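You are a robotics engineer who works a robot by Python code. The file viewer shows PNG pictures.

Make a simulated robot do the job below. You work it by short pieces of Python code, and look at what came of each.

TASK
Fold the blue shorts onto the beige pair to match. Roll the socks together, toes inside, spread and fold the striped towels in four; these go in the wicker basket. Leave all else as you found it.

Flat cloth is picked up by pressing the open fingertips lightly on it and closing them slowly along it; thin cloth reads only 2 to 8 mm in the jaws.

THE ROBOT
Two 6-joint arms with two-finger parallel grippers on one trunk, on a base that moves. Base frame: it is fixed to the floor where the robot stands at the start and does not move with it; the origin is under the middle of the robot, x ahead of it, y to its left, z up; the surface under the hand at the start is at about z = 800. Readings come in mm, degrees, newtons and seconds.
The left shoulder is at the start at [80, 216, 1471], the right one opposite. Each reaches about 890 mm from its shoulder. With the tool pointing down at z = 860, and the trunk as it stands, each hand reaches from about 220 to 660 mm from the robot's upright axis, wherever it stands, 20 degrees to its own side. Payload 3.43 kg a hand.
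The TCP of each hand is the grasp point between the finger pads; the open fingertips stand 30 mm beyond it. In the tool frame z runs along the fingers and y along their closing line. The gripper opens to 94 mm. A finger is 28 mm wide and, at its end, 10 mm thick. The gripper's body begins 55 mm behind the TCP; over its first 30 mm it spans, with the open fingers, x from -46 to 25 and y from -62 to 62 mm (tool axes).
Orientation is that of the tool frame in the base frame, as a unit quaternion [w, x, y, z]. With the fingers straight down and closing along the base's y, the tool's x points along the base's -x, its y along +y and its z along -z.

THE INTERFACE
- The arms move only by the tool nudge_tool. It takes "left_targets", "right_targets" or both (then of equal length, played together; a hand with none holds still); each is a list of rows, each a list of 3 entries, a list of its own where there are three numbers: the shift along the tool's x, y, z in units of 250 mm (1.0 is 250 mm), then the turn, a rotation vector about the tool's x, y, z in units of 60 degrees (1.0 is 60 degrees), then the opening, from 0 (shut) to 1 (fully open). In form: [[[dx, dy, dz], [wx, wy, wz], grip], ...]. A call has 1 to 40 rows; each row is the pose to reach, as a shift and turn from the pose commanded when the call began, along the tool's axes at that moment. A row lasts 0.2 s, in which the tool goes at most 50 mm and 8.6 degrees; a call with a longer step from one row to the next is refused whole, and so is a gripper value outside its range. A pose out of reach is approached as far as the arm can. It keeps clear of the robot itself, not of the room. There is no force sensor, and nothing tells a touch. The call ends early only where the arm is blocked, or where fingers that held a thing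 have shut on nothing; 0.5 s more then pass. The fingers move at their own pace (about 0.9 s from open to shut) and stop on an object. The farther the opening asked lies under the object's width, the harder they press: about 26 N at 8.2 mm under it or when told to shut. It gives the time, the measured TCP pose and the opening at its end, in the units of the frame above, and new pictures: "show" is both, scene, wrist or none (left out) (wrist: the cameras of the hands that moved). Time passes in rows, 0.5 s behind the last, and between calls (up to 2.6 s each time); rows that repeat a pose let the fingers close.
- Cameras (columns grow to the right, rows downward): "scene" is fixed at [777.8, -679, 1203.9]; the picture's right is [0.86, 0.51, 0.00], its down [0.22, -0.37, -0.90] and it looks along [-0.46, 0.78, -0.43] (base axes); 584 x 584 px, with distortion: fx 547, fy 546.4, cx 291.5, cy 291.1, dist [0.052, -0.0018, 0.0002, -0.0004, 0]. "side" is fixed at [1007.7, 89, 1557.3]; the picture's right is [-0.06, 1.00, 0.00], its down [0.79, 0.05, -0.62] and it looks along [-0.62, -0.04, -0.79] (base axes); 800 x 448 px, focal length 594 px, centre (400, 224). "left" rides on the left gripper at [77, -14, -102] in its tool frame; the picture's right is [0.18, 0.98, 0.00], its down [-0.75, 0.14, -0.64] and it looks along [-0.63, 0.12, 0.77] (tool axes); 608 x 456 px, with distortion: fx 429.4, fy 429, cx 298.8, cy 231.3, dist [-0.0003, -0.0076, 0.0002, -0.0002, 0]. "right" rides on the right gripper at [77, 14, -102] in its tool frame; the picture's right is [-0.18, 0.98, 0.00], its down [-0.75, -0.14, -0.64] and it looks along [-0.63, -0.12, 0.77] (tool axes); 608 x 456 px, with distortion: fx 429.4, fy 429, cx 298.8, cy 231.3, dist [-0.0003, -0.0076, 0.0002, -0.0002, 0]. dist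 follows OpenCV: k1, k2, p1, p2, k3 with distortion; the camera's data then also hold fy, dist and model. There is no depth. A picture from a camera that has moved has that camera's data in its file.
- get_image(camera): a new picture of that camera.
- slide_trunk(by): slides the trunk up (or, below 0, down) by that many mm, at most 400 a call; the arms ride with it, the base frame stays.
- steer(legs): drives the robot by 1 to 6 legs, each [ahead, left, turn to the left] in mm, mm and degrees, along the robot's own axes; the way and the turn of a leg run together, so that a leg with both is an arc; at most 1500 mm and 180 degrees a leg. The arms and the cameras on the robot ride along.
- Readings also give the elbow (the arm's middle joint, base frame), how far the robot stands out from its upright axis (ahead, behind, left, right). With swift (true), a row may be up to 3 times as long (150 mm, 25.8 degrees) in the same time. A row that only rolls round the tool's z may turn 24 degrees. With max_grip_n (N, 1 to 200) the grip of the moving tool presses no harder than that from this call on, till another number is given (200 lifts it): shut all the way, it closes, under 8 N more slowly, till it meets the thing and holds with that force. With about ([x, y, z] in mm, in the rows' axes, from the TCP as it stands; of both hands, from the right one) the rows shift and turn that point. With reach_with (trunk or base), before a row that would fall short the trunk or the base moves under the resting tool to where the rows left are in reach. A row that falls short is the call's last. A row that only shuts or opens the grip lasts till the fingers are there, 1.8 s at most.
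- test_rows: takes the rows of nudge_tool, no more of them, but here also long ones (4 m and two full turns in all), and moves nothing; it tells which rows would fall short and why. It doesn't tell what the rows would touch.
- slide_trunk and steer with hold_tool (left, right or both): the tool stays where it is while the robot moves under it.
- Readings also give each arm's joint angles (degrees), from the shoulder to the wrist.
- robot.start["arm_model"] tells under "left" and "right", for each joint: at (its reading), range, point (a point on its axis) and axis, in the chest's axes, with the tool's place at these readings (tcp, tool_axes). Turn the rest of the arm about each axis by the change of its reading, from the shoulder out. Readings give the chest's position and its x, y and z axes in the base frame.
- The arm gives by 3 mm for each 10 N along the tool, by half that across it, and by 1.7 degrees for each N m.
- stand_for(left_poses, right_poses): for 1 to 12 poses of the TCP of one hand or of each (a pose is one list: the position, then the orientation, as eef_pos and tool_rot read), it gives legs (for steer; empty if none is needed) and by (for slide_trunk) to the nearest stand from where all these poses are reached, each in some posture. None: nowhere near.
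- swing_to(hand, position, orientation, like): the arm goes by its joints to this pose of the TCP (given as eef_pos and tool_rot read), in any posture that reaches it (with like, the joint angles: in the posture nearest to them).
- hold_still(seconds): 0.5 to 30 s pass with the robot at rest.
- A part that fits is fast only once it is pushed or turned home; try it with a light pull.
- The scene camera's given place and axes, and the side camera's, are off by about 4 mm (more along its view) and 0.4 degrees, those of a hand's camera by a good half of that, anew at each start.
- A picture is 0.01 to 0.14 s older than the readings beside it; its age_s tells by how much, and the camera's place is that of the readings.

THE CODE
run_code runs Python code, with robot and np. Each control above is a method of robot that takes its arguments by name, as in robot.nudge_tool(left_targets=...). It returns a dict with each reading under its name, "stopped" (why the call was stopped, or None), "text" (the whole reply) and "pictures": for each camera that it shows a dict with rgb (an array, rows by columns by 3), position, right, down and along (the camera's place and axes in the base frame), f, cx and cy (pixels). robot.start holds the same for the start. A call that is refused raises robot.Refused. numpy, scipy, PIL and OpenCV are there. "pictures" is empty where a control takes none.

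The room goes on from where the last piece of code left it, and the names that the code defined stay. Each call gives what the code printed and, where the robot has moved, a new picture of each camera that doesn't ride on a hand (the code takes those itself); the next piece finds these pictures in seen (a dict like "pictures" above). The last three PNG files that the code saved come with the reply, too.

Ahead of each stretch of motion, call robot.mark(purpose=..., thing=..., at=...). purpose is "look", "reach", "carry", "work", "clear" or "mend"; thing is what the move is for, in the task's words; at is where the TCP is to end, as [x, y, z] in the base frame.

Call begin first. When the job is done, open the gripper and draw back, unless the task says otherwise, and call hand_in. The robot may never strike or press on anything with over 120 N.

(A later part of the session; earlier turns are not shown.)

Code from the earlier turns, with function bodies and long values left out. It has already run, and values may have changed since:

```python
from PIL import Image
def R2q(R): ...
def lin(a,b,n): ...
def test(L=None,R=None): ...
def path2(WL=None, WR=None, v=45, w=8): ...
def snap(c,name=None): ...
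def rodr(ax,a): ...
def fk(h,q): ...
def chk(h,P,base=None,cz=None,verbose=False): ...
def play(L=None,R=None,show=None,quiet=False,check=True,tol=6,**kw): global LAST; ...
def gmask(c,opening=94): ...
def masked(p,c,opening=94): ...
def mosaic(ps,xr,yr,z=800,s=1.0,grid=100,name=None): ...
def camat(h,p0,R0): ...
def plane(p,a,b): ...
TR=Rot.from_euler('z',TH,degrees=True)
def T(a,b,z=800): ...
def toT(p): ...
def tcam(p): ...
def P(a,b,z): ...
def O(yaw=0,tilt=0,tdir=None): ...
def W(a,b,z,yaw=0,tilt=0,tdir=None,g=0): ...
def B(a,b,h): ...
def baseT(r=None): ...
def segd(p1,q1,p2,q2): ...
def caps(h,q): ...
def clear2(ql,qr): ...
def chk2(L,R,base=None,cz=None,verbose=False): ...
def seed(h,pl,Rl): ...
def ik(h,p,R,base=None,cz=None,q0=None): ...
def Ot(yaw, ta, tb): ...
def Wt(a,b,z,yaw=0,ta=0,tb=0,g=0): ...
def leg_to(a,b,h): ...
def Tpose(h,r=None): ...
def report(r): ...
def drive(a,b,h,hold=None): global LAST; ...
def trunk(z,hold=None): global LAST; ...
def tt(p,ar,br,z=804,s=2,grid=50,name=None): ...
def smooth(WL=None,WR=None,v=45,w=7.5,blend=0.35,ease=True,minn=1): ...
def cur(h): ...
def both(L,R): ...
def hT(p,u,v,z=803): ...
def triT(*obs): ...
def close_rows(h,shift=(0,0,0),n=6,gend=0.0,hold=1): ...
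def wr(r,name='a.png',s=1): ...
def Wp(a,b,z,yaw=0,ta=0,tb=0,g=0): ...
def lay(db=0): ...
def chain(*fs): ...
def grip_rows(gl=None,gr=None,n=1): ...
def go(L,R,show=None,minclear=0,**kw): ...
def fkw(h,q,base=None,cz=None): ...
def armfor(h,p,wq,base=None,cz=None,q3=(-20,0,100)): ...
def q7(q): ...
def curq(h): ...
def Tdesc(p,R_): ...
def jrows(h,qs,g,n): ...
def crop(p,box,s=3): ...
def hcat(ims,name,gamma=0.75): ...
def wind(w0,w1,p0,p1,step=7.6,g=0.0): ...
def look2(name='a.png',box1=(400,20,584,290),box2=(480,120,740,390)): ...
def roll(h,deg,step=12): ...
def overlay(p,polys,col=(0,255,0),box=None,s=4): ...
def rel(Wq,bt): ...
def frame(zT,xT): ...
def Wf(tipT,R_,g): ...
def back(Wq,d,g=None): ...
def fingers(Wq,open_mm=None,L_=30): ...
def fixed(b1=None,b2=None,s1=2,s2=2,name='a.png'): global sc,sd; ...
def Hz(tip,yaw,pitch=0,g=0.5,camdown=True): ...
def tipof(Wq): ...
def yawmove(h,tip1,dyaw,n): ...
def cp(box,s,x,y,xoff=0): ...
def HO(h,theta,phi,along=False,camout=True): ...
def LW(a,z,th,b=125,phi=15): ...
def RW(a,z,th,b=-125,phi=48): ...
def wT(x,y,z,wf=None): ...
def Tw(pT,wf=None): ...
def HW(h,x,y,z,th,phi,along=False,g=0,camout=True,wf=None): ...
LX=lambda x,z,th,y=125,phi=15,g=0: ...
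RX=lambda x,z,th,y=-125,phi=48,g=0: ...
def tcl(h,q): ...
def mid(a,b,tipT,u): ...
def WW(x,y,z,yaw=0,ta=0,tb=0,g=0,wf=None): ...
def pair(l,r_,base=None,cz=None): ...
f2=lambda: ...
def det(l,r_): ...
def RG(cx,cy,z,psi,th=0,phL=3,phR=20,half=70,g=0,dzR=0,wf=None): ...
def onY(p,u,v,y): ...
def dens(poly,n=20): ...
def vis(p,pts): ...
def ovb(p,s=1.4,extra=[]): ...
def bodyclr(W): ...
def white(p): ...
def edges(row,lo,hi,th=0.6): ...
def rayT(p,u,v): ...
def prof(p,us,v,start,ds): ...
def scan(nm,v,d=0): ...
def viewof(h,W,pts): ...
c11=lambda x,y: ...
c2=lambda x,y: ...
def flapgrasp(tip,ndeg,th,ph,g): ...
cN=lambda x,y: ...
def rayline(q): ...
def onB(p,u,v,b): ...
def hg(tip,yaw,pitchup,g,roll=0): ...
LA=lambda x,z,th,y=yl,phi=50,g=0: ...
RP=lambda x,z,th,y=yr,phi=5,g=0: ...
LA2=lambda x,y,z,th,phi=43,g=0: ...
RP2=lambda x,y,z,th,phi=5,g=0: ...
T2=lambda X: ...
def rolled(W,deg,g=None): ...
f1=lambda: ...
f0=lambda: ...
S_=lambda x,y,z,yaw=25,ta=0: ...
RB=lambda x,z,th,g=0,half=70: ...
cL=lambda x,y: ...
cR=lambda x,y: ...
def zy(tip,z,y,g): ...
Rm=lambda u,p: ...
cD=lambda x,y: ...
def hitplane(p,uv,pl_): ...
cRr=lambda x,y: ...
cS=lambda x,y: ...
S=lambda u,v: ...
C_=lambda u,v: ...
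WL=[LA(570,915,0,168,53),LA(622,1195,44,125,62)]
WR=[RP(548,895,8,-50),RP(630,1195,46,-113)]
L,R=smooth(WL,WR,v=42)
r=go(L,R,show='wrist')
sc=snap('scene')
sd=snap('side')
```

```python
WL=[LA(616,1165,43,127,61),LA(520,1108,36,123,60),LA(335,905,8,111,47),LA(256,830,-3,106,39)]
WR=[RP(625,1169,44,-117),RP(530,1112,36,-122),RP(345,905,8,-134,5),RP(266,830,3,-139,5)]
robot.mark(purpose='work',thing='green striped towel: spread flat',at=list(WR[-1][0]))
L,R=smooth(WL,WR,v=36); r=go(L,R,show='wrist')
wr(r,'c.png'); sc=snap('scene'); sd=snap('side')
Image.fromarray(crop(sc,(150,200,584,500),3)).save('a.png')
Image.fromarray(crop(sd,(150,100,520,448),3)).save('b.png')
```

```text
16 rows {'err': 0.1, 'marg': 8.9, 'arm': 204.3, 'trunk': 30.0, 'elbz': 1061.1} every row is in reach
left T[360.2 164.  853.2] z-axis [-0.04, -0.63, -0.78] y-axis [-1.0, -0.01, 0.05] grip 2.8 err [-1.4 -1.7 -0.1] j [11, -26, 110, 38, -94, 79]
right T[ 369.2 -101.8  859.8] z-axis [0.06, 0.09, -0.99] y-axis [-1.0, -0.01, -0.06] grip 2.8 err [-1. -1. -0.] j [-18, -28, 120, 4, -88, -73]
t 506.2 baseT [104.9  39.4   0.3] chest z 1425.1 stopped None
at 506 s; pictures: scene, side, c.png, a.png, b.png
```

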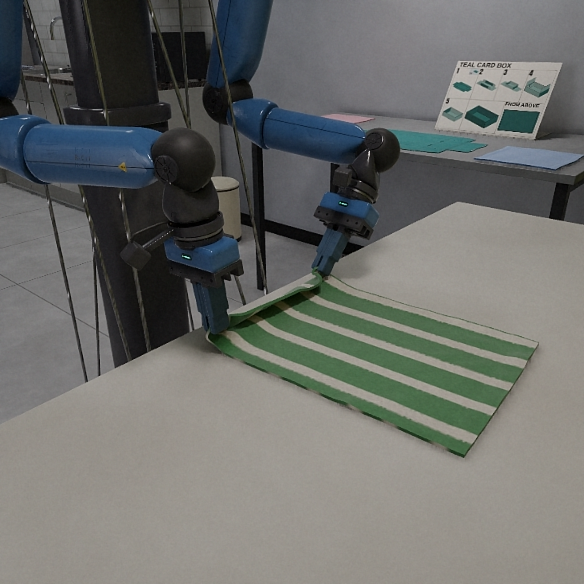

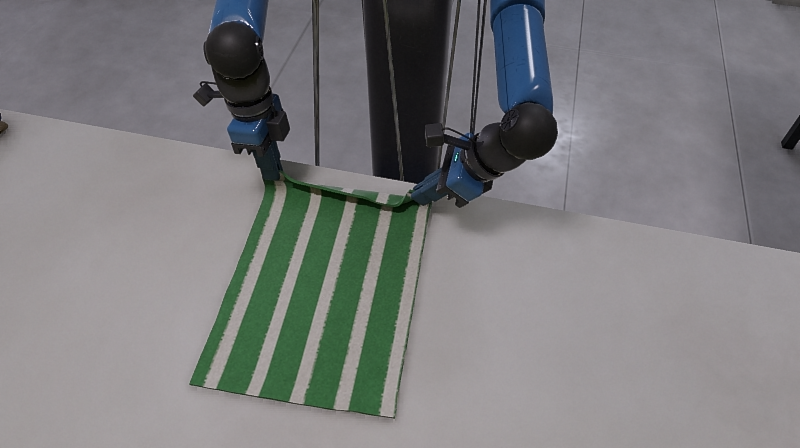

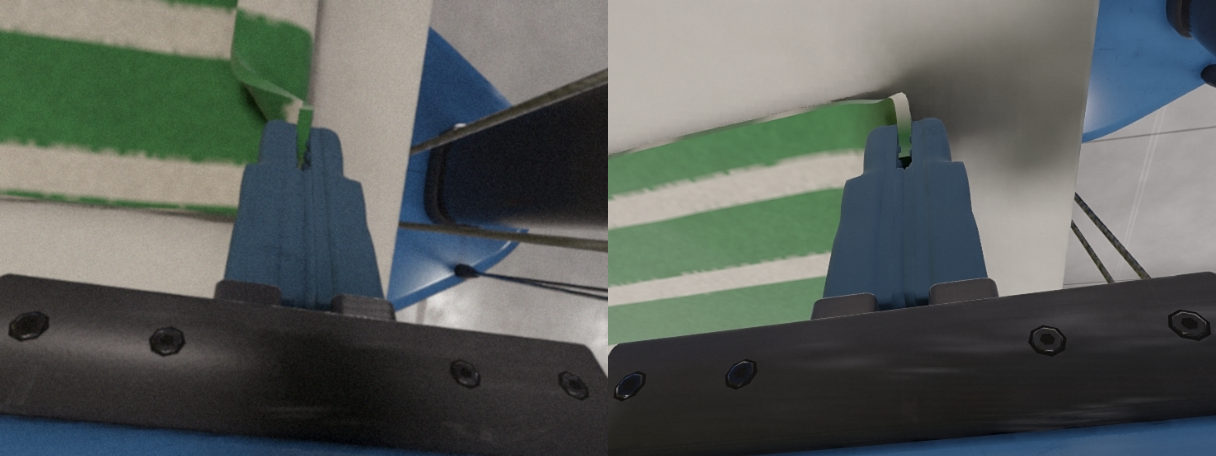

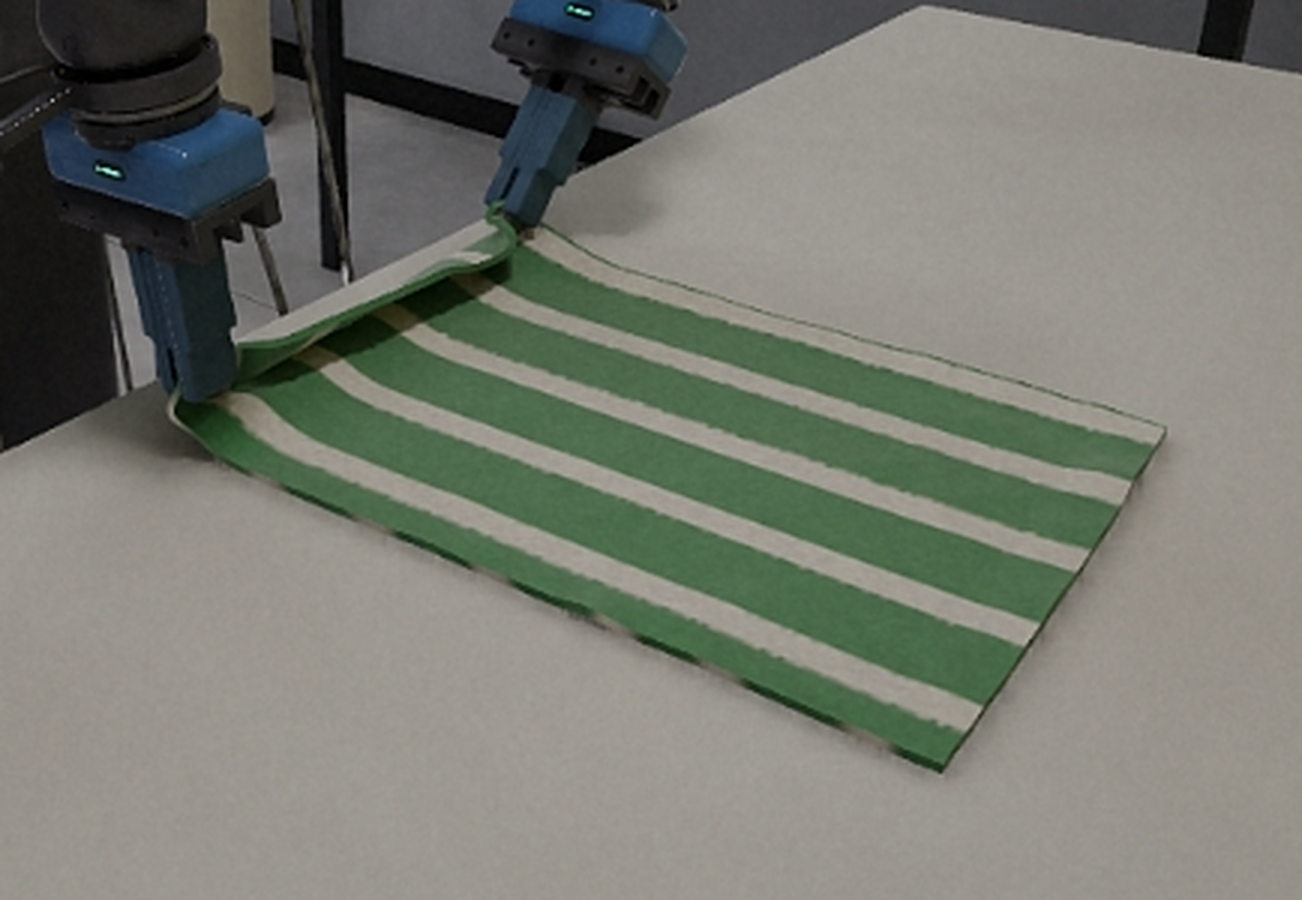

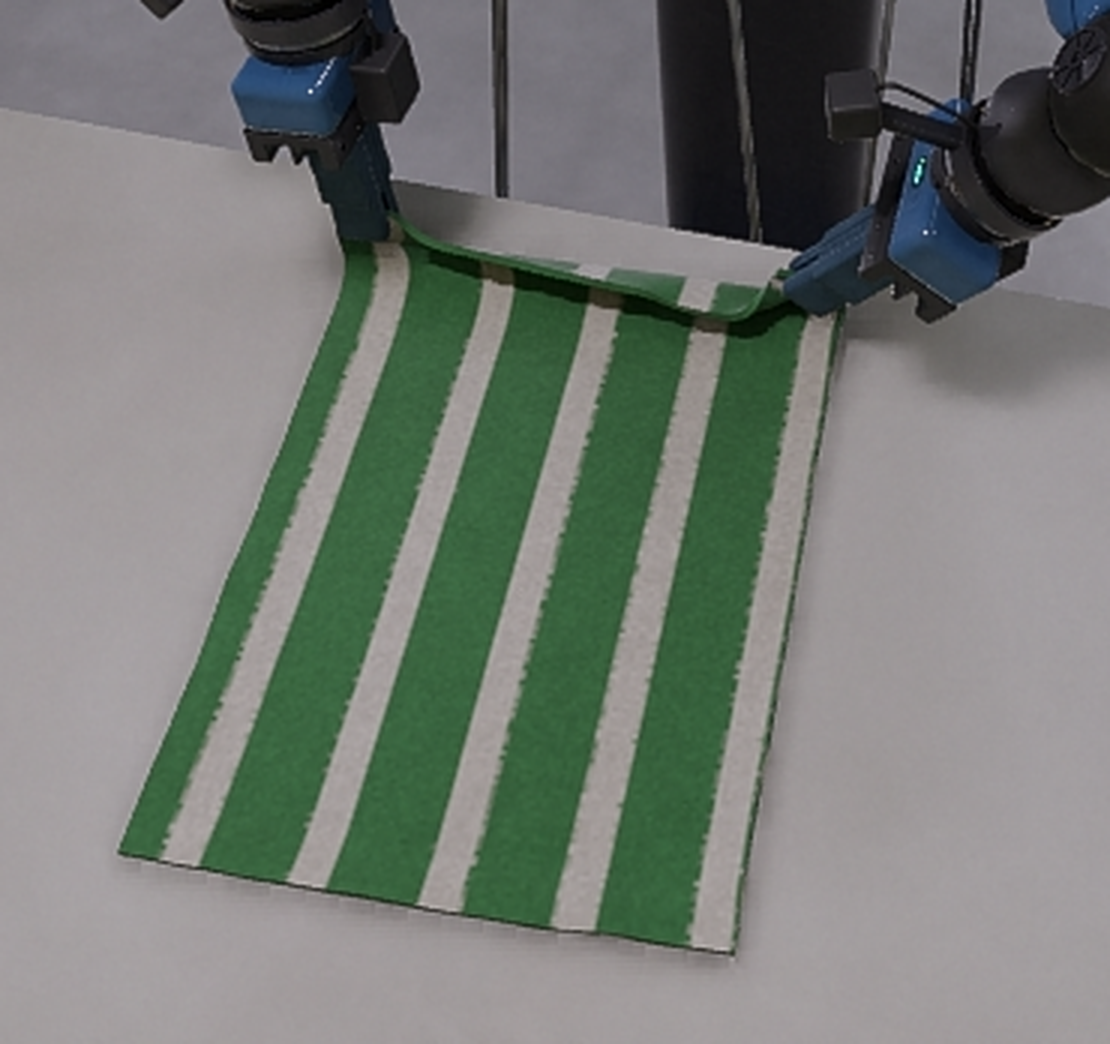

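```python
S=lambda u,v:(150+u/3-0.5,100+v/3-0.5); C_=lambda u,v:(150+u/3-0.5,200+v/3-0.5)
for k,a,b in [('farR',(119,851),(942,767)),('farL',(735,952),(1166,428))]:
    X,res=triT((sd,*S(*a)),(sc,*C_(*b))); print(k,Tw(X),res,Tw(hT(sd,*S(*a),806)),Tw(hT(sc,*C_(*b),806)))
for a in [(240,560),(318,340),(790,620),(830,380)]: print(Tw(hT(sd,*S(*a),806)))
for th in(-5,-10,-15):
  for ph in (40,45,50):
    print(th,ph,pair(LA(578,824,th,122,ph),RP(595,824,th,-122)))
```

```text
farR [ 626.1 -123.9  807.3] [0.6 0.6] [ 625.  -124.6  806. ] [ 626.3 -122.6  806. ]
farL [608.2 151.8 810.7] [0.7 0.7] [605.8 151.3 806. ] [606.9 160.  806. ]
[ 471.6 -133.6  806. ]
[ 330.9 -149.1  806. ]
[441.8 138.6 806. ]
[293.4 127.3 806. ]
-5 40 L[  6  33  38  39 -83  76] e0 m32 R[ -8  34  47   6 -85 -83] e0 m30 clr[206.  84.]
-5 45 L[  8  36  29  44 -81  71] e0 m27 R[ -8  34  47   6 -85 -83] e0 m30 clr[207.  84.]
-5 50 L[ 10  43  12  50 -77  62] e2 m10 R[ -8  34  47   6 -85 -83] e0 m30 clr[207.  84.]
-10 40 L[  6  40  24  39 -81  75] e0 m22 R[ -7  41  34   6 -84 -83] e0 m31 clr[206.  86.]
-10 45 L[  8  43  17  44 -80  70] e4 m15 R[ -7  41  34   6 -84 -83] e0 m31 clr[207.  86.]
-10 50 L[  9  35  32  47 -87  74] e14 m28 R[ -7  41  34   6 -84 -83] e0 m31 clr[206.  86.]
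-15 40 L[  6  40  26  38 -86  80] e10 m24 R[ -7  55   5   7 -74 -85] e7 m3 clr[208.  88.]
-15 45 L[  8  38  27  42 -87  78] e19 m25 R[ -7  55   5   7 -74 -85] e7 m3 clr[209.  88.]
-15 50 L[  9  37  27  46 -89  77] e26 m25 R[ -7  55   5   7 -74 -85] e7 m3 clr[209.  88.]
at 506 s; pictures: none, as the robot has not moved
```

```python
WL=[LA(320,892,0,112,45),LA(425,928,0,121,48),LA(535,882,-4,130,46),LA(584,824,-7,133.5,42)]
WR=[RP(333,892,2,-132),RP(441,928,2,-123),RP(552,882,-4,-114),RP(602,824,-10,-110.5)]
robot.mark(purpose='work',thing='green striped towel: first fold',at=list(WR[-1][0]))
L,R=smooth(WL,WR,v=36,blend=0.45); r=go(L,R,show='wrist')
wr(r,'c.png'); sc=snap('scene'); sd=snap('side')
Image.fromarray(crop(sc,(300,250,584,480),4)).save('a.png')
Image.fromarray(crop(sd,(150,230,470,448),3)).save('b.png')
```

```text
13 rows {'err': 0.2, 'marg': 4.9, 'arm': 205.8, 'trunk': 32.0, 'elbz': 1061.0} every row is in reach
left T[690.7 194.2 845.5] z-axis [-0.09, -0.67, -0.74] y-axis [-0.99, -0.01, 0.12] grip 2.8 err [-0.2 -1.9 -0.6] j [8, 39, 26, 41, -81, 72]
right T[713.4 -71.6 853. ] z-axis [-0.17, 0.09, -0.98] y-axis [-0.99, -0.0, 0.17] grip 2.8 err [ 0.6 -1.1 -0.4] j [-8, 44, 28, 7, -81, -83]
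t 509.2 baseT [105.   39.4   0.3] chest z 1425.0 stopped None
at 509 s; pictures: scene, side, c.png, a.png, b.png
```

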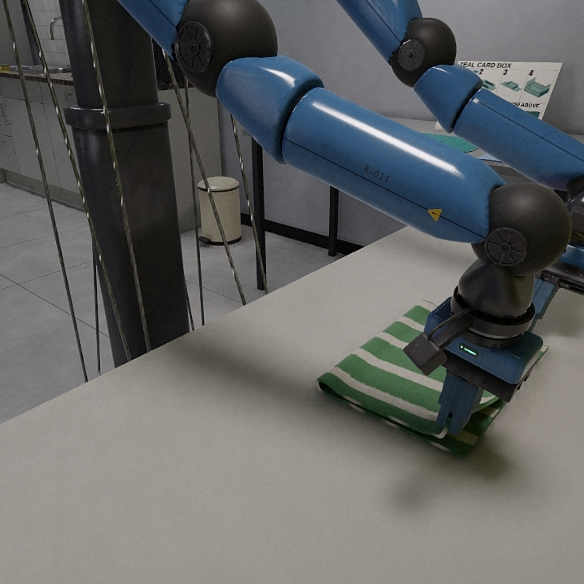

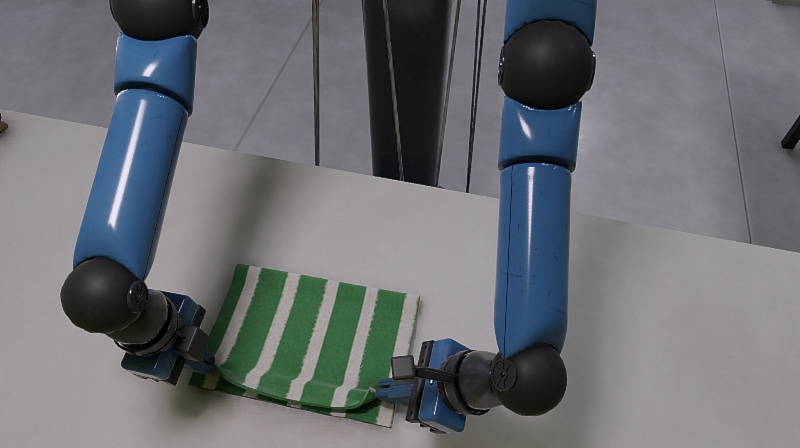

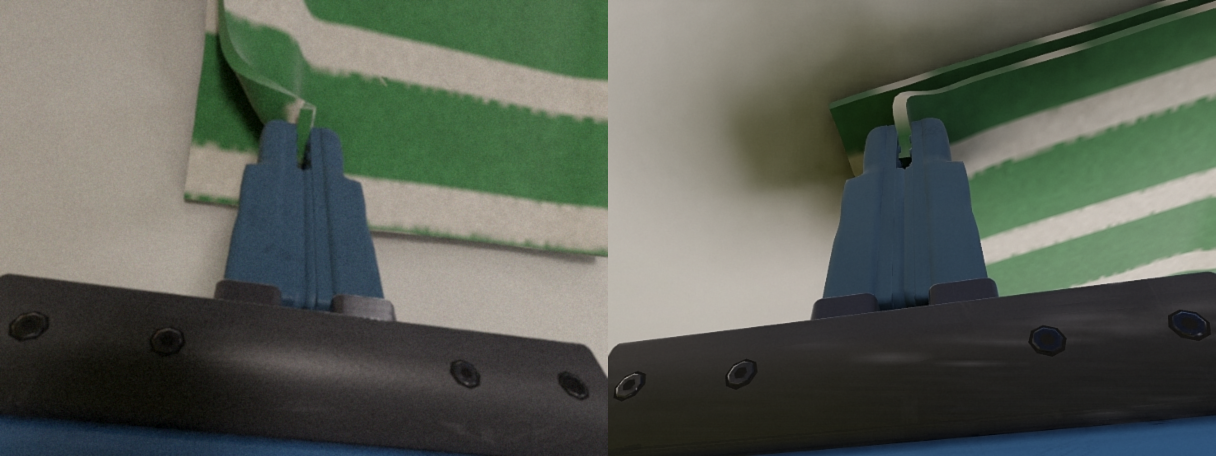

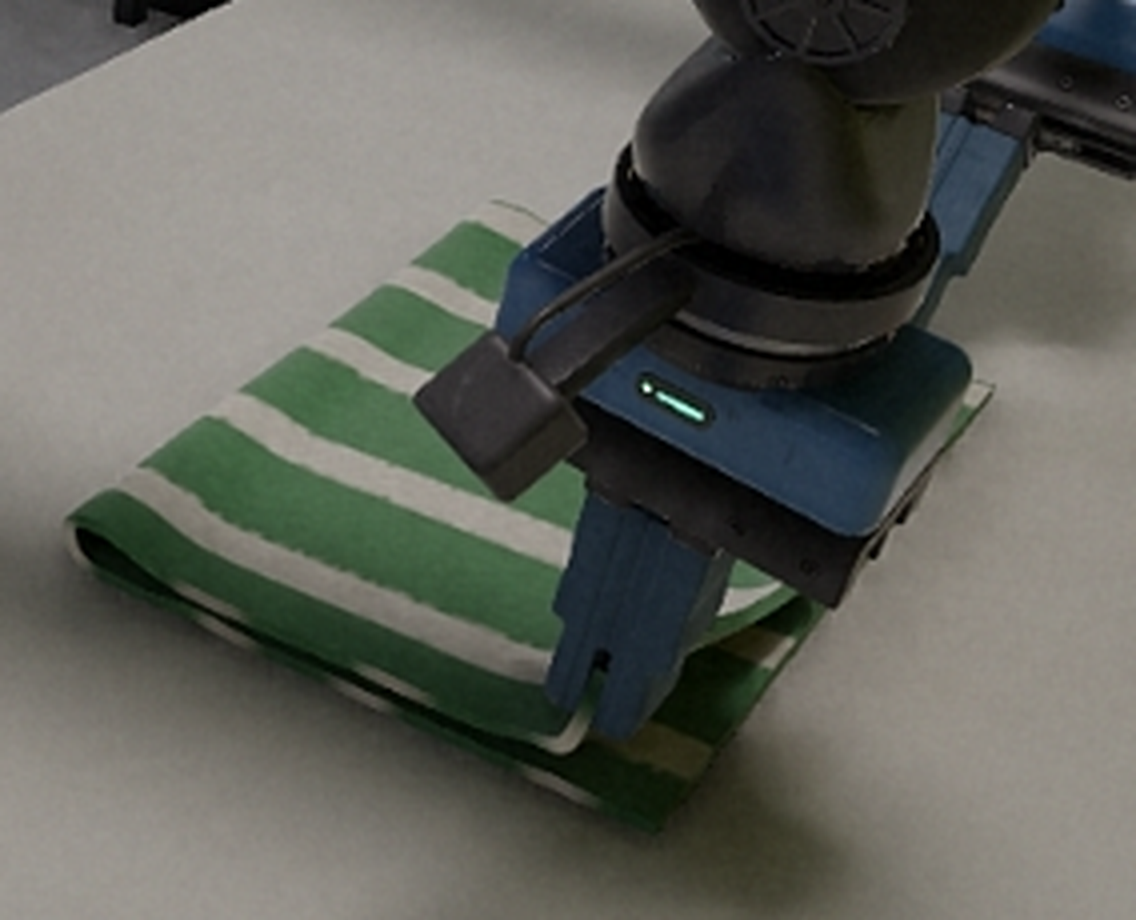

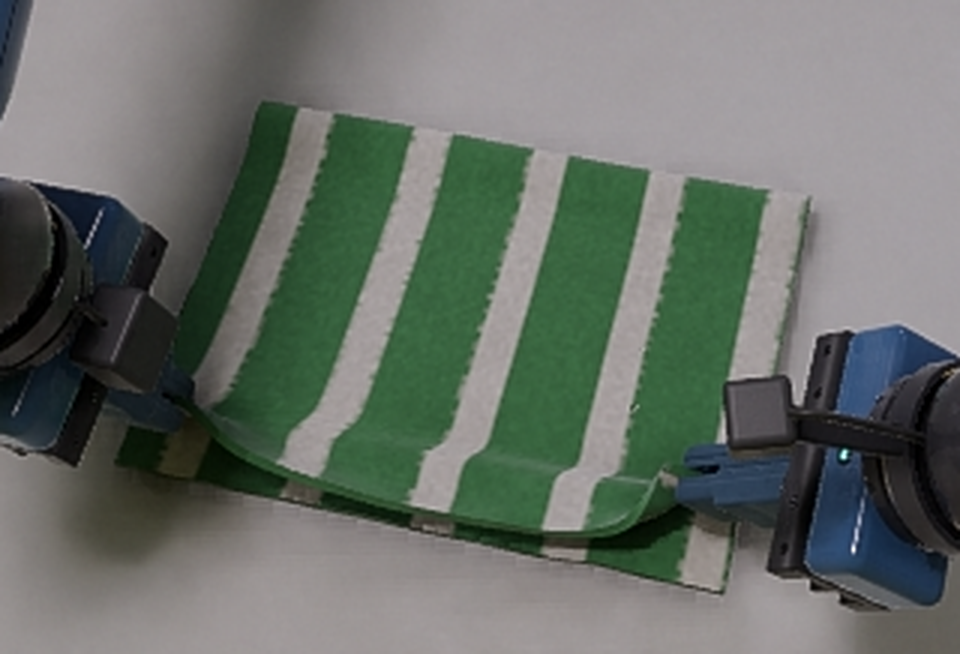

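```python
S=lambda u,v:(150+u/3-0.5,230+v/3-0.5); C_=lambda u,v:(300+u/4-0.5,250+v/4-0.5)
for k,a,b in [('farR',(114,462),(660,828)),('farL',(722,592),(995,384)),('foldR',(262,101),(68,522)),('foldL',(812,197),(494,201))]:
    X,res=triT((sd,*S(*a)),(sc,*C_(*b))); print(k,Tw(X),res,Tw(hT(sd,*S(*a),806)))
pl=r['pictures']['left'];pr=r['pictures']['right']
print(Tw(hT(pl,185,202,804)),Tw(hT(pr,829-608,104,804)))
print(Tw(hT(pl,600,255,806)),Tw(hT(pl,600,262,804)))
```

```text
farR [ 627.6 -125.5  807.8] [1. 1.] [ 626.  -126.5  806. ]
farL [622.1 149.6 811.7] [0.5 0.5] [619.6 149.  806. ]
foldR [ 440.1 -132.1  820.5] [0.9 0.9] [ 430.6 -139.4  806. ]
foldL [432.9 147.  822.5] [1.6 1.6] [421.2 145.1 806. ]
[621.2 151.2 804. ] [ 623.6 -130.5  804. ]
[427.7 145.1 806. ] [425.  148.2 804. ]
at 509 s; pictures: none, as the robot has not moved
```

```python
for cx,half,phL,phR in[(527,70,1,22),(527,65,1,23),(527,65,0,24),(525,68,-2,25),(527,62,2,25)]:
    l,r_=RG(cx,11,801.5,1,0,phL,phR,half,0.64,4.5); print(cx,half,phL,phR,pair(l,r_),det(l,r_))
```

```text
527 70 1 22 L[-21  44  23   0 -68  22] e0 m21 R[-38   2  88 -14 -72  39] e0 m43 clr[31. 58.] [(31, 'cam', 'wrist'), (32, 'cam', 'body'), (43, 'fore', 'fore')]
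527 65 1 23 L[-22  42  28   0 -71  22] e0 m26 R[-38   2  87 -14 -71  39] e0 m44 clr[24. 58.] [(24, 'cam', 'wrist'), (25, 'cam', 'body'), (34, 'fore', 'fore')]
527 65 0 24 L[-22  40  32   0 -72  23] e0 m30 R[-38   2  87 -15 -70  40] e0 m45 clr[23. 58.] [(23, 'cam', 'wrist'), (24, 'cam', 'body'), (31, 'fore', 'fore')]
525 68 -2 25 L[-22  37  37  -1 -72  23] e0 m35 R[-39   0  88 -16 -69  41] e0 m46 clr[25. 58.] [(25, 'cam', 'wrist'), (26, 'cam', 'body'), (28, 'fore', 'fore')]
527 62 2 25 L[-21  42  27   1 -71  22] e0 m25 R[-38   2  87 -16 -69  40] e0 m46 clr[25. 58.] [(25, 'cam', 'wrist'), (26, 'cam', 'body'), (40, 'fore', 'fore')]
at 509 s; pictures: none, as the robot has not moved
```

```python
robot.mark(purpose='work',thing='green striped towel: first fold',at=list(LA(595,823,-1,133,42)[0]))
L,R=smooth([LA(595,823,-1,133,42)],[RP(602,822,-10,-111.5)],v=20); r=go(L,R)
g1=0.45
robot.mark(purpose='clear',thing='green striped towel',at=list(RP(640,905,14,-112,5,g1)[0]))
a=cur('left');b=cur('right')
L,R=chain(lambda:([(a[0],a[1],g1)],[(b[0],b[1],g1)]),
          lambda:smooth([LA(622,834,10,134,42,g1),LA(640,905,24,135,36,g1)],[RP(628,833,2,-111,5,g1),RP(640,905,14,-112,5,g1)],v=24))
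r=go(L,R,show='wrist')
wr(r,'c.png'); sc=snap('scene'); sd=snap('side')
Image.fromarray(crop(sc,(300,250,584,480),4)).save('a.png')
Image.fromarray(crop(sd,(150,230,470,448),3)).save('b.png')
```

```text
1 rows {'err': 0.2, 'marg': 22.8, 'arm': 206.1, 'trunk': 87.1, 'elbz': 1157.0} every row is in reach
left T[697.5 193.7 846. ] z-axis [-0.01, -0.67, -0.74] y-axis [-1.0, -0.01, 0.01] grip 2.8 err [-2.  -1.9  0.7] j [8, 35, 33, 42, -80, 70]
right T[712.  -72.6 851.4] z-axis [-0.17, 0.09, -0.98] y-axis [-0.99, -0.0, 0.17] grip 2.8 err [-0.8 -1.  -0. ] j [-8, 44, 27, 7, -80, -83]
t 510.1 baseT [105.   39.4   0.3] chest z 1425.1 stopped None
7 rows {'err': 0.2, 'marg': 22.7, 'arm': 200.6, 'trunk': 80.4, 'elbz': 1101.8} every row is in reach
left T[734.2 194.5 927.3] z-axis [0.33, -0.59, -0.74] y-axis [-0.92, -0.01, -0.4] grip 42.8 err [-0.1 -0.9  0.1] j [7, 21, 71, 40, -78, 72]
right T[738.  -73.  933.6] z-axis [0.24, 0.09, -0.97] y-axis [-0.97, -0.0, -0.24] grip 41.8 err [-0.4 -1.1 -0.4] j [-9, 26, 74, 3, -85, -81]
t 512.9 baseT [105.   39.4   0.3] chest z 1425.1 stopped None
at 513 s; pictures: scene, side, c.png, a.png, b.png
```

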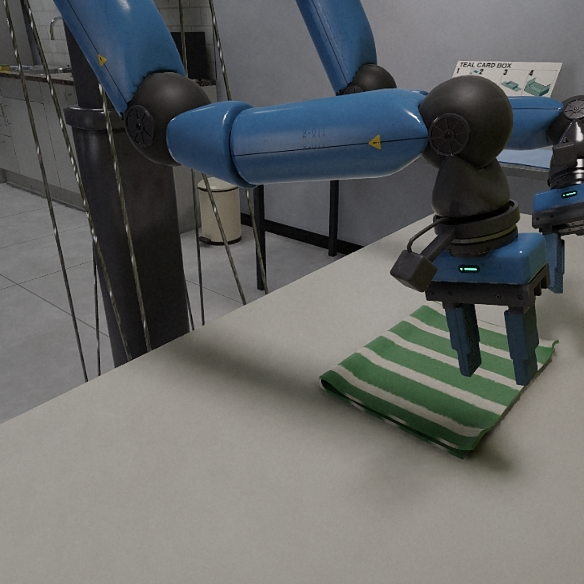

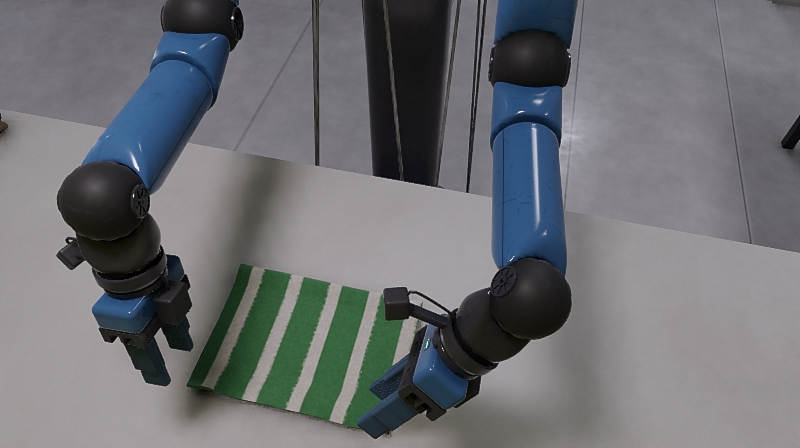

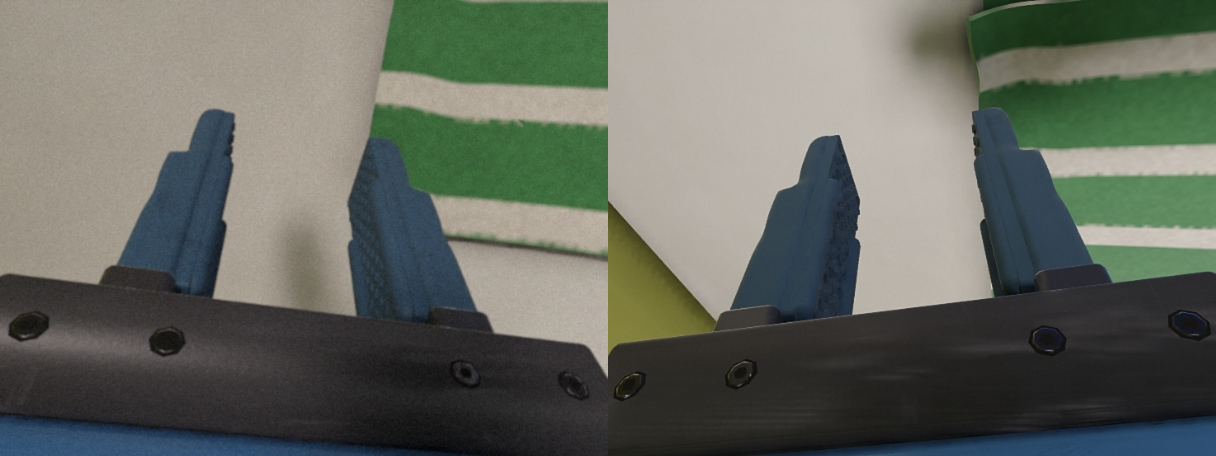

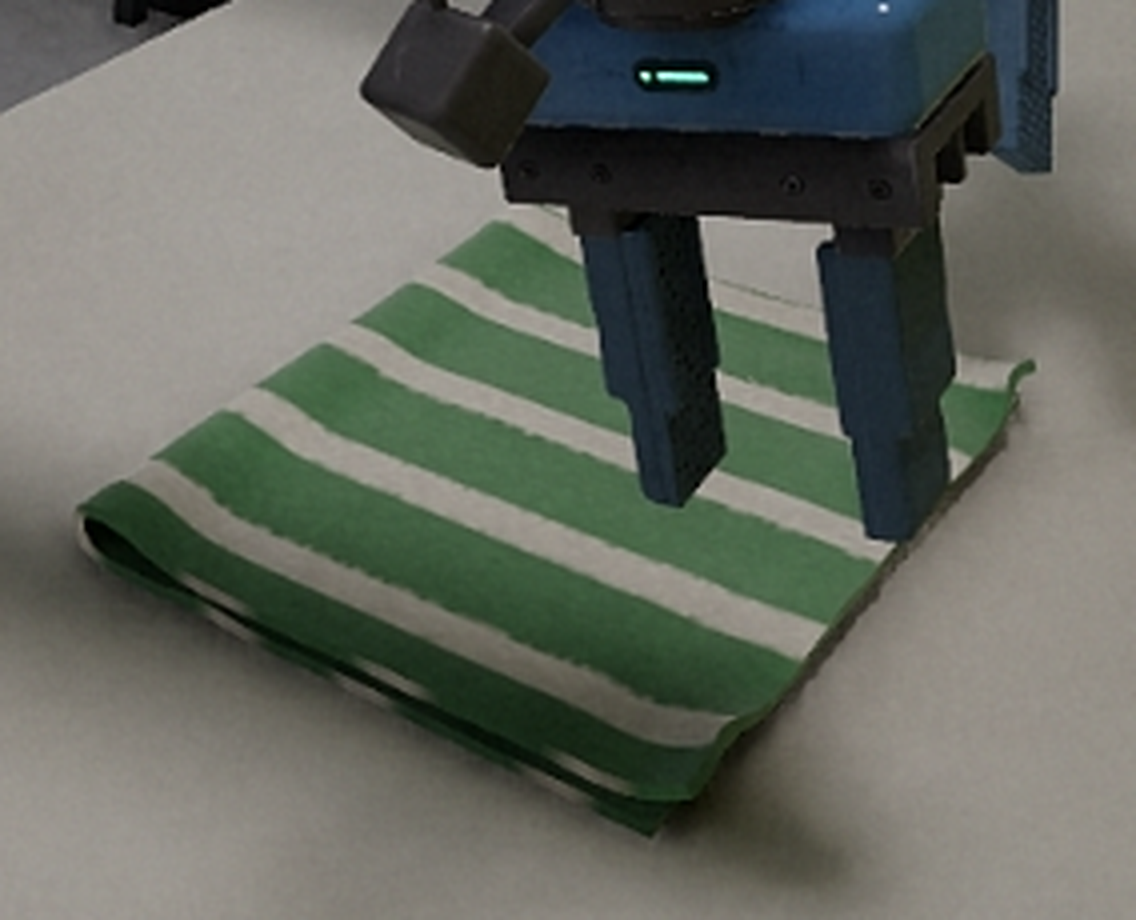

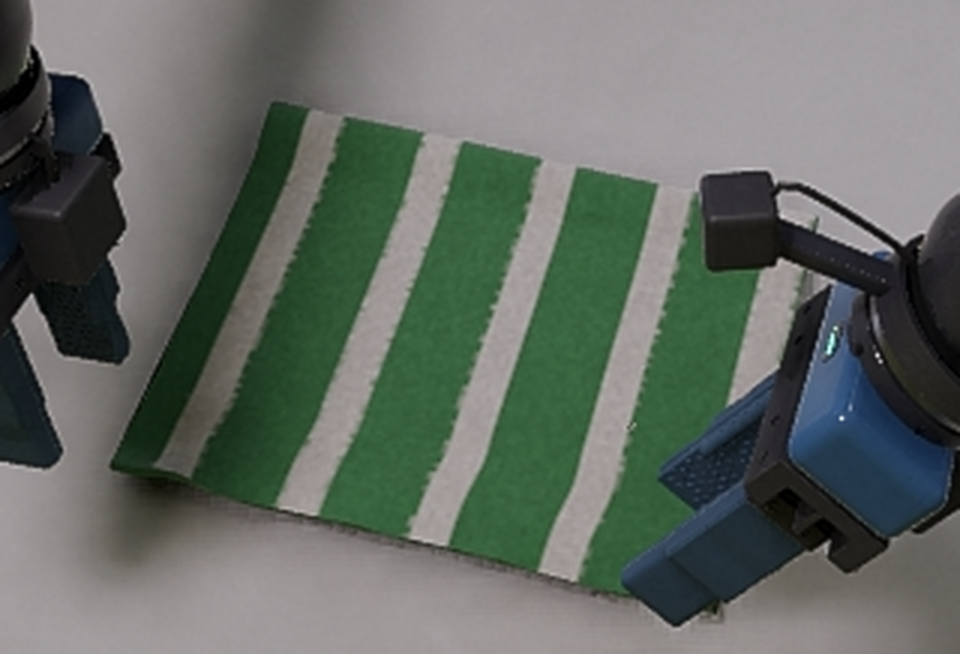

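```python
S=lambda u,v:(150+u/3-0.5,230+v/3-0.5); C_=lambda u,v:(300+u/4-0.5,250+v/4-0.5)
Q={}
for k,a,b in [('farR',(111,465),(655,832)),('farL',(720,618),(1020,392)),('foldR',(274,101),(80,514)),('foldL',(817,218),(520,206))]:
    X,res=triT((sd,*S(*a)),(sc,*C_(*b))); Q[k]=Tw(X); print(k,Tw(X),res,Tw(hT(sd,*S(*a),806)))
mF=(Q['farR']+Q['farL'])/2; mN=(Q['foldR']+Q['foldL'])/2; print(mF,mN,np.degrees(np.arctan2(*(mF-mN)[[1,0]])))
for a in [(417,535),(447,545),(543,160),(577,168)]: print(Tw(hT(sd,*S(*a),812)))
for cx,half,phL,phR in[(533,68,0,23),(533,66,-1,24),(533,68,-2,25),(533,68,1,22)]:
    l,r_=RG(cx,10,801.5,0,0,phL,phR,half,0.64,4.5); print(cx,half,phL,phR,pair(l,r_),det(l,r_))
```

```text
farR [ 627.8 -126.9  806.8] [0. 0.] [ 627.5 -127.2  806. ]
farL [631.  151.3 810.4] [0.8 0.8] [630.4 150.9 806. ]
foldR [ 439.5 -126.   820.5] [1.5 1.5] [ 429.2 -133.5  806. ]
foldL [442.3 151.6 821.2] [1. 1.] [432.3 149.9 806. ]
[629.4  12.2 808.6] [440.9  12.8 820.9] -0.17850787347072697
[628.1  16.9 812. ]
[629.3  30.8 812. ]
[434.8  12.2 812. ]
[435.4  29.8 812. ]
533 68 0 23 L[-22  45  21   0 -67  22] e0 m19 R[-38   3  86 -15 -71  40] e0 m44 clr[27. 58.] [(27, 'cam', 'wrist'), (28, 'cam', 'body'), (42, 'fore', 'fore')]
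533 66 -1 24 L[-22  42  29   0 -69  22] e0 m27 R[-38   2  86 -15 -70  41] e0 m45 clr[22. 58.] [(22, 'cam', 'wrist'), (23, 'cam', 'body'), (32, 'fore', 'fore')]
533 68 -2 25 L[-22  41  30  -1 -69  22] e0 m28 R[-38   2  87 -16 -69  41] e0 m46 clr[25. 58.] [(25, 'cam', 'wrist'), (26, 'cam', 'body'), (33, 'fore', 'fore')]
533 68 1 22 L[-21  50  12   0 -63  21] e1 m10 R[-37   3  86 -14 -72  40] e0 m43 clr[27. 58.] [(27, 'cam', 'wrist'), (28, 'cam', 'body'), (51, 'fore', 'fore')]
at 513 s; pictures: none, as the robot has not moved
```

```python
g2=0.64; cx,cy=533.5,11.5
def G(z,g=g2,half=68,psi=0,th=0,phL=-1,phR=24,cx=cx,cy=cy,dz=4.5): return RG(cx,cy,z,psi,th,phL,phR,half,g,dz)
pre=G(850); grasp=G(801.5)
WL=[mid(cur('left'),pre[0],wT(622,70,895),0.55),pre[0]]
WR=[mid(cur('right'),pre[1],wT(505,-65,900),0.6),pre[1]]
L,R=smooth(WL,WR,v=45,blend=0.45); print(len(L),chk2(L,R)); test(L,R)
print([det(a,b)[0] for a,b in zip(L,R)])
```

```text
14 {'err': 0.2, 'marg': 27.1, 'arm': 0.1, 'trunk': 57.9, 'elbz': 1063.7}
every row is in reach
[(191, 'cam', 'wrist'), (171, 'cam', 'wrist'), (152, 'cam', 'body'), (134, 'cam', 'body'), (118, 'cam', 'body'), (104, 'cam', 'body'), (89, 'cam', 'body'), (75, 'cam', 'body'), (61, 'cam', 'body'), (48, 'cam', 'body'), (36, 'cam', 'body'), (28, 'cam', 'wrist'), (9, 'fore', 'fore'), (0, 'fore', 'fore')]
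at 513 s; pictures: scene, side
```

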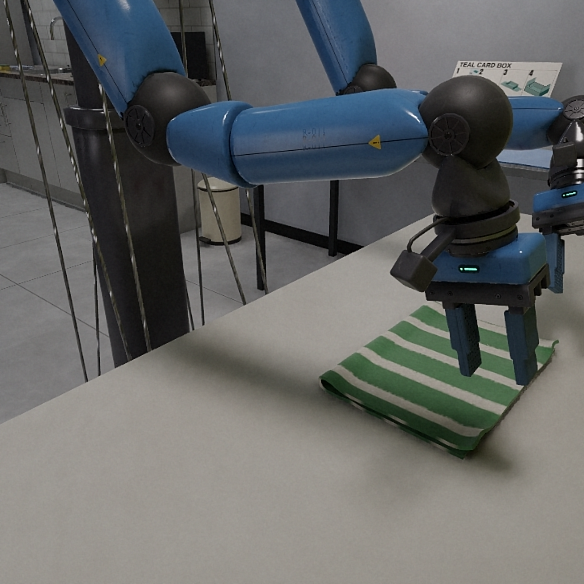

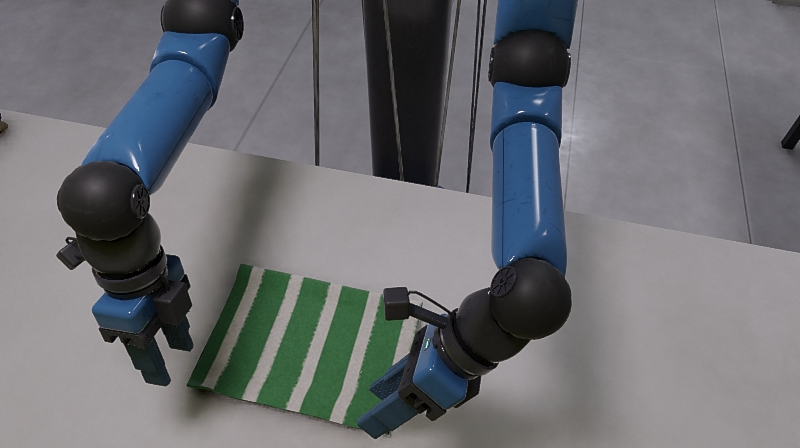

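```python
for phL,phR,half in[(0,22,68),(0.5,21,67),(1,21,66),(0,20,69)]:
    print(phL,phR,half)
    for z,psi,th,dph in[(801.5,0,0,0),(815,0,0,2),(830,0,0,4),(850,0,0,6),(815,4,0,1),(830,8,0,2),(865,16,2,3),(955,42,16,5)]:
        l,r_=G(z,half=half,psi=psi,th=th,phL=phL+dph,phR=phR); print('  ',z,psi,pair(l,r_),det(l,r_)[:2])
```

```text
0 22 68
   801.5 0 L[-21  45  22   0 -67  21] e0 m20 R[-37   3  86 -14 -72  40] e0 m43 clr[25. 58.] [(25, 'cam', 'wrist'), (26, 'cam', 'body')]
   815 0 L[-21  45  24   1 -71  21] e0 m22 R[-37   3  89 -14 -74  39] e0 m41 clr[31. 58.] [(31, 'cam', 'wrist'), (32, 'cam', 'body')]
   830 0 L[-21  46  26   1 -75  20] e0 m24 R[-37   3  91 -13 -77  38] e0 m38 clr[32. 58.] [(32, 'fore', 'fore'), (34, 'fore', 'wrist')]
   850 0 L[-20  46  30   2 -81  20] e0 m28 R[-37   3  95 -13 -80  38] e0 m35 clr[25. 58.] [(25, 'fore', 'fore'), (27, 'fore', 'wrist')]
   815 4 L[-21  42  30   0 -73  25] e0 m28 R[-36   2  90 -12 -73  34] e0 m42 clr[28. 59.] [(28, 'cam', 'wrist'), (29, 'cam', 'body')]
   830 8 L[-20  40  37   1 -79  28] e0 m35 R[-34   1  94 -10 -75  27] e0 m40 clr[31. 61.] [(31, 'cam', 'wrist'), (32, 'cam', 'body')]
   865 16 L[-18  36  52   3 -89  34] e0 m26 R[-32   0 101  -8 -80  16] e0 m35 clr[34. 62.] [(34, 'cam', 'body'), (34, 'cam', 'wrist')]
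   955 42 L[ -12   23   87   14 -100   56] e0 m15 R[-29   0 116 -10 -91 -18] e0 m24 clr[39. 64.] [(39, 'cam', 'wrist'), (40, 'cam', 'body')]
0.5 21 67
   801.5 0 L[-21  46  20   0 -66  21] e0 m18 R[-37   4  85 -13 -73  39] e0 m42 clr[23. 58.] [(23, 'cam', 'body'), (23, 'cam', 'wrist')]
   815 0 L[-21  46  22   1 -71  21] e0 m20 R[-37   4  88 -13 -75  38] e0 m40 clr[28. 58.] [(28, 'cam', 'wrist'), (29, 'cam', 'body')]
   830 0 L[-21  46  25   2 -75  20] e0 m23 R[-37   3  91 -13 -78  38] e0 m37 clr[30. 58.] [(30, 'fore', 'fore'), (32, 'fore', 'wrist')]
   850 0 L[-20  46  29   2 -81  20] e0 m27 R[-37   3  95 -13 -81  37] e0 m34 clr[23. 58.] [(23, 'fore', 'fore'), (25, 'fore', 'wrist')]
   815 4 L[-21  43  29   1 -73  25] e0 m27 R[-36   3  89 -11 -74  33] e0 m41 clr[25. 59.] [(25, 'cam', 'wrist'), (26, 'cam', 'body')]
   830 8 L[-20  41  36   1 -79  28] e0 m34 R[-34   2  93  -9 -76  27] e0 m39 clr[28. 61.] [(28, 'cam', 'wrist'), (29, 'cam', 'body')]
   865 16 L[-18  36  51   4 -89  34] e0 m26 R[-32   1 100  -8 -81  16] e0 m34 clr[31. 62.] [(31, 'cam', 'wrist'), (32, 'cam', 'body')]
   955 42 L[ -11   23   87   14 -100   56] e0 m15 R[-30   1 115 -10 -92 -18] e0 m23 clr[37. 64.] [(37, 'cam', 'wrist'), (38, 'cam', 'body')]
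1 21 66
   801.5 0 L[-21  47  17   0 -65  21] e0 m15 R[-37   4  85 -13 -73  39] e0 m42 clr[22. 58.] [(22, 'cam', 'wrist'), (23, 'cam', 'body')]
   815 0 L[-21  47  21   1 -70  21] e0 m19 R[-37   4  88 -13 -75  38] e0 m40 clr[28. 58.] [(28, 'cam', 'wrist'), (29, 'cam', 'body')]
   830 0 L[-21  47  23   2 -75  20] e0 m21 R[-37   4  91 -13 -78  38] e0 m37 clr[32. 58.] [(32, 'fore', 'fore'), (33, 'cam', 'wrist')]
   850 0 L[-20  47  28   2 -81  20] e0 m26 R[-37   4  95 -13 -81  37] e0 m34 clr[24. 58.] [(24, 'fore', 'fore'), (26, 'fore', 'wrist')]
   815 4 L[-21  43  28   1 -73  24] e0 m26 R[-35   3  89 -11 -74  33] e0 m41 clr[25. 59.] [(25, 'cam', 'wrist'), (26, 'cam', 'body')]
   830 8 L[-20  41  35   1 -79  28] e0 m33 R[-34   2  93  -9 -76  27] e0 m39 clr[28. 61.] [(28, 'cam', 'wrist'), (29, 'cam', 'body')]
   865 16 L[-18  36  51   4 -89  34] e0 m26 R[-32   1 100  -8 -81  16] e0 m34 clr[31. 62.] [(31, 'cam', 'wrist'), (32, 'cam', 'body')]
   955 42 L[ -11   23   87   15 -100   56] e0 m15 R[-30   1 115 -10 -92 -18] e0 m23 clr[36. 64.] [(36, 'cam', 'wrist'), (37, 'cam', 'body')]
0 20 69
   801.5 0 L[-21  46  20   0 -66  21] e0 m18 R[-37   4  85 -12 -74  39] e0 m41 clr[23. 58.] [(23, 'cam', 'wrist'), (24, 'cam', 'body')]
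   815 0 L[-21  46  23   1 -70  21] e0 m21 R[-37   4  88 -12 -76  38] e0 m39 clr[28. 58.] [(28, 'cam', 'wrist'), (30, 'cam', 'body')]
   830 0 L[-21  46  25   1 -75  20] e0 m23 R[-37   4  91 -12 -79  37] e0 m36 clr[28. 58.] [(28, 'fore', 'fore'), (30, 'fore', 'wrist')]
   850 0 L[-20  46  29   2 -81  20] e0 m27 R[-37   4  95 -12 -82  37] e0 m33 clr[21. 58.] [(21, 'fore', 'fore'), (23, 'fore', 'wrist')]
   815 4 L[-21  43  29   0 -73  25] e0 m27 R[-35   3  89 -11 -75  33] e0 m40 clr[26. 59.] [(26, 'cam', 'wrist'), (27, 'cam', 'body')]
   830 8 L[-20  41  36   1 -78  28] e0 m34 R[-34   2  93  -9 -77  27] e0 m38 clr[28. 61.] [(28, 'fore', 'fore'), (29, 'cam', 'wrist')]
   865 16 L[-18  36  51   3 -88  34] e0 m27 R[-32   1 100  -7 -83  16] e0 m32 clr[31. 62.] [(31, 'cam', 'wrist'), (32, 'cam', 'body')]
   955 42 L[ -11   23   87   14 -100   56] e0 m15 R[-30   2 115 -10 -93 -18] e0 m22 clr[37. 64.] [(37, 'cam', 'wrist'), (38, 'cam', 'body')]
at 513 s; pictures: none, as the robot has not moved
```

```python
pre=G(830,psi=3,phL=4,phR=22); grasp=G(801.5,phL=0,phR=22)
WL=[mid(cur('left'),pre[0],wT(618,65,885),0.6),pre[0]]
WR=[mid(cur('right'),pre[1],wT(505,-60,890),0.6),pre[1]]
L,R=smooth(WL,WR,v=45,blend=0.45); print([det(a,b)[0] for a,b in zip(L,R)])
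robot.mark(purpose='reach',thing='green striped towel: middle line for the second fold',at=list(grasp[1][0]))
r=go(L,R,show='wrist',minclear=20)
pl=r['pictures']['left'];pr=r['pictures']['right']
ml=[TR.apply(wT(x,cy,811)) for x in(440,630)]
Image.fromarray(np.hstack([overlay(pl,fingers(grasp[0])+[ml],(255,0,0),(0,0,608,330),1),overlay(pr,fingers(grasp[1])+[ml],(255,0,0),(0,0,608,330),1)])).resize((1600,434),Image.LANCZOS).save('a.png')
```

```text
[(190, 'cam', 'wrist'), (169, 'cam', 'body'), (148, 'cam', 'body'), (128, 'cam', 'body'), (111, 'cam', 'body'), (97, 'cam', 'body'), (83, 'cam', 'body'), (70, 'cam', 'body'), (58, 'cam', 'body'), (46, 'cam', 'body'), (37, 'cam', 'wrist'), (35, 'cam', 'wrist'), (35, 'fore', 'fore')]
13 rows {'err': 0.1, 'marg': 25.9, 'arm': 34.5, 'trunk': 59.0, 'elbz': 1064.2} every row is in reach
left T[707.5  56.2 859.7] z-axis [-0.07, -0.0, -1.0] y-axis [-0.06, 1.0, 0.0] grip 59.6 err [-0.9 -1.6 -0.2] j [-21, 45, 28, 1, -77, 23]
right T[558.8  47.9 862.5] z-axis [0.38, 0.02, -0.93] y-axis [-0.05, 1.0, -0.0] grip 60.2 err [-0.5 -1.2  0.2] j [-36, 2, 93, -12, -76, 34]
t 516.0 baseT [104.9  39.4   0.3] chest z 1425.1 stopped None
at 516 s; pictures: scene, side, a.png
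```

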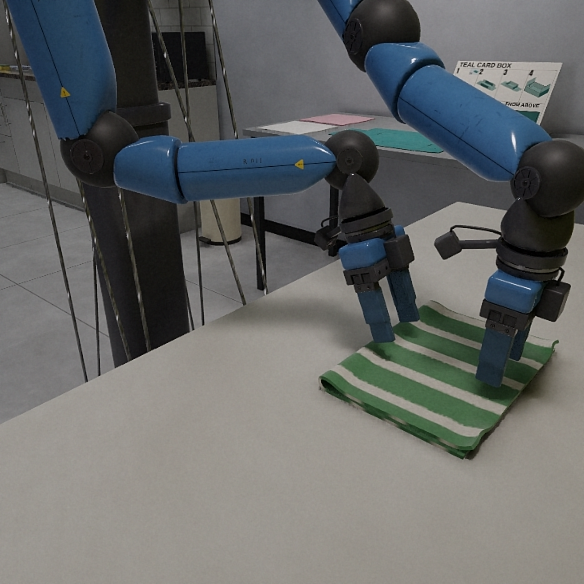

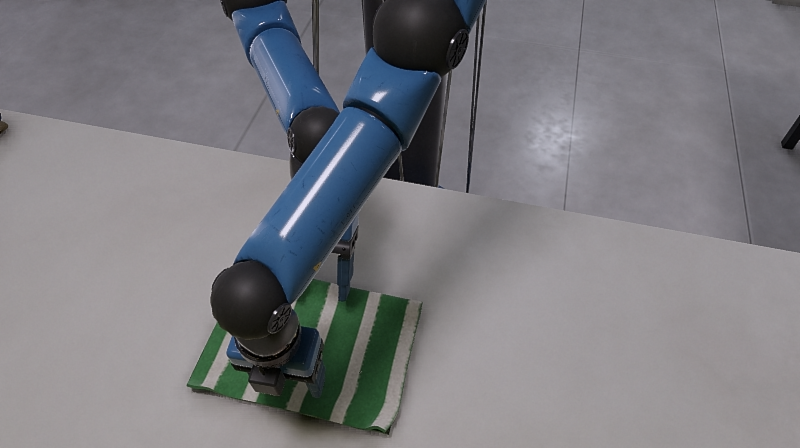

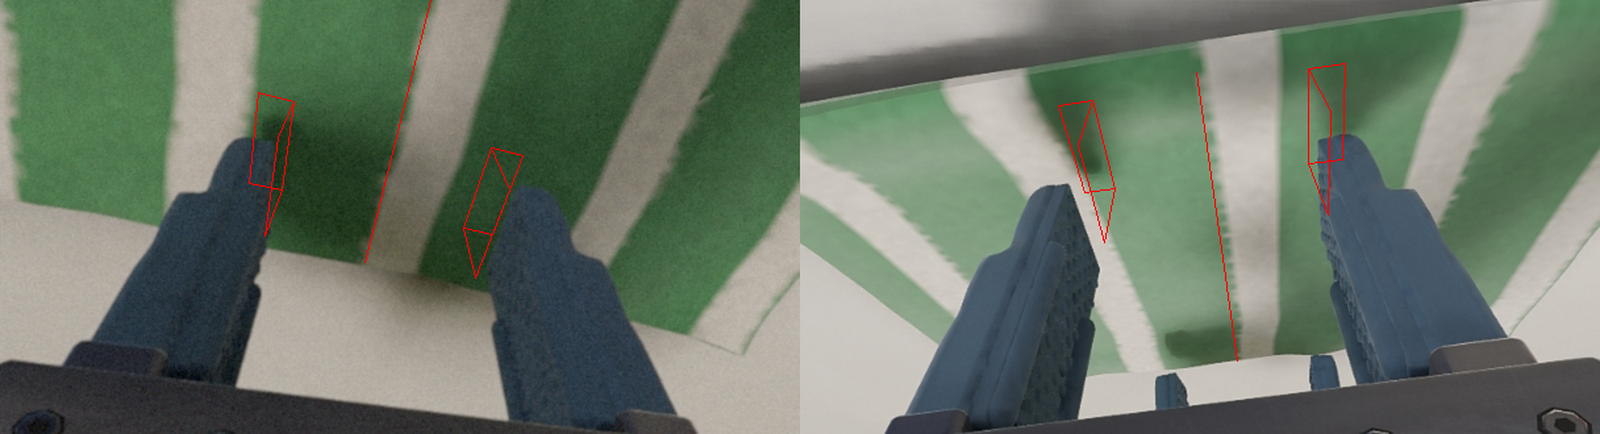

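```python
m=G(815,phL=2,phR=22)
def closeboth(n=8,hold=2):
    a=cur('left');b=cur('right')
    return lin(a,(a[0],a[1],0),n)+[(a[0],a[1],0)]*hold, lin(b,(b[0],b[1],0),n)+[(b[0],b[1],0)]*hold
L,R=chain(lambda:smooth([m[0],grasp[0]],[m[1],grasp[1]],v=14),closeboth)
r=go(L,R,show='wrist',minclear=20)
wr(r,'c.png'); sc=snap('scene'); sd=snap('side')
Image.fromarray(crop(sc,(300,250,584,480),4)).save('a.png')
```

```text
14 rows {'err': 0.2, 'marg': 19.4, 'arm': 25.1, 'trunk': 57.7, 'elbz': 1064.7} every row is in reach
left T[707.   51.5 836.6] z-axis [0.0, 0.0, -1.0] y-axis [-0.0, 1.0, 0.0] grip 9.6 err [ 0.5 -2.6  5.1] j [-22, 45, 22, 0, -68, 22]
right T[559.2  53.2 838.9] z-axis [0.38, 0.01, -0.92] y-axis [-0.01, 1.0, 0.01] grip 9.4 err [ 0.  -0.1  5.1] j [-37, 3, 87, -14, -72, 39]
t 521.5 baseT [104.9  39.4   0.3] chest z 1425.1 stopped None
at 522 s; pictures: scene, side, c.png, a.png
```

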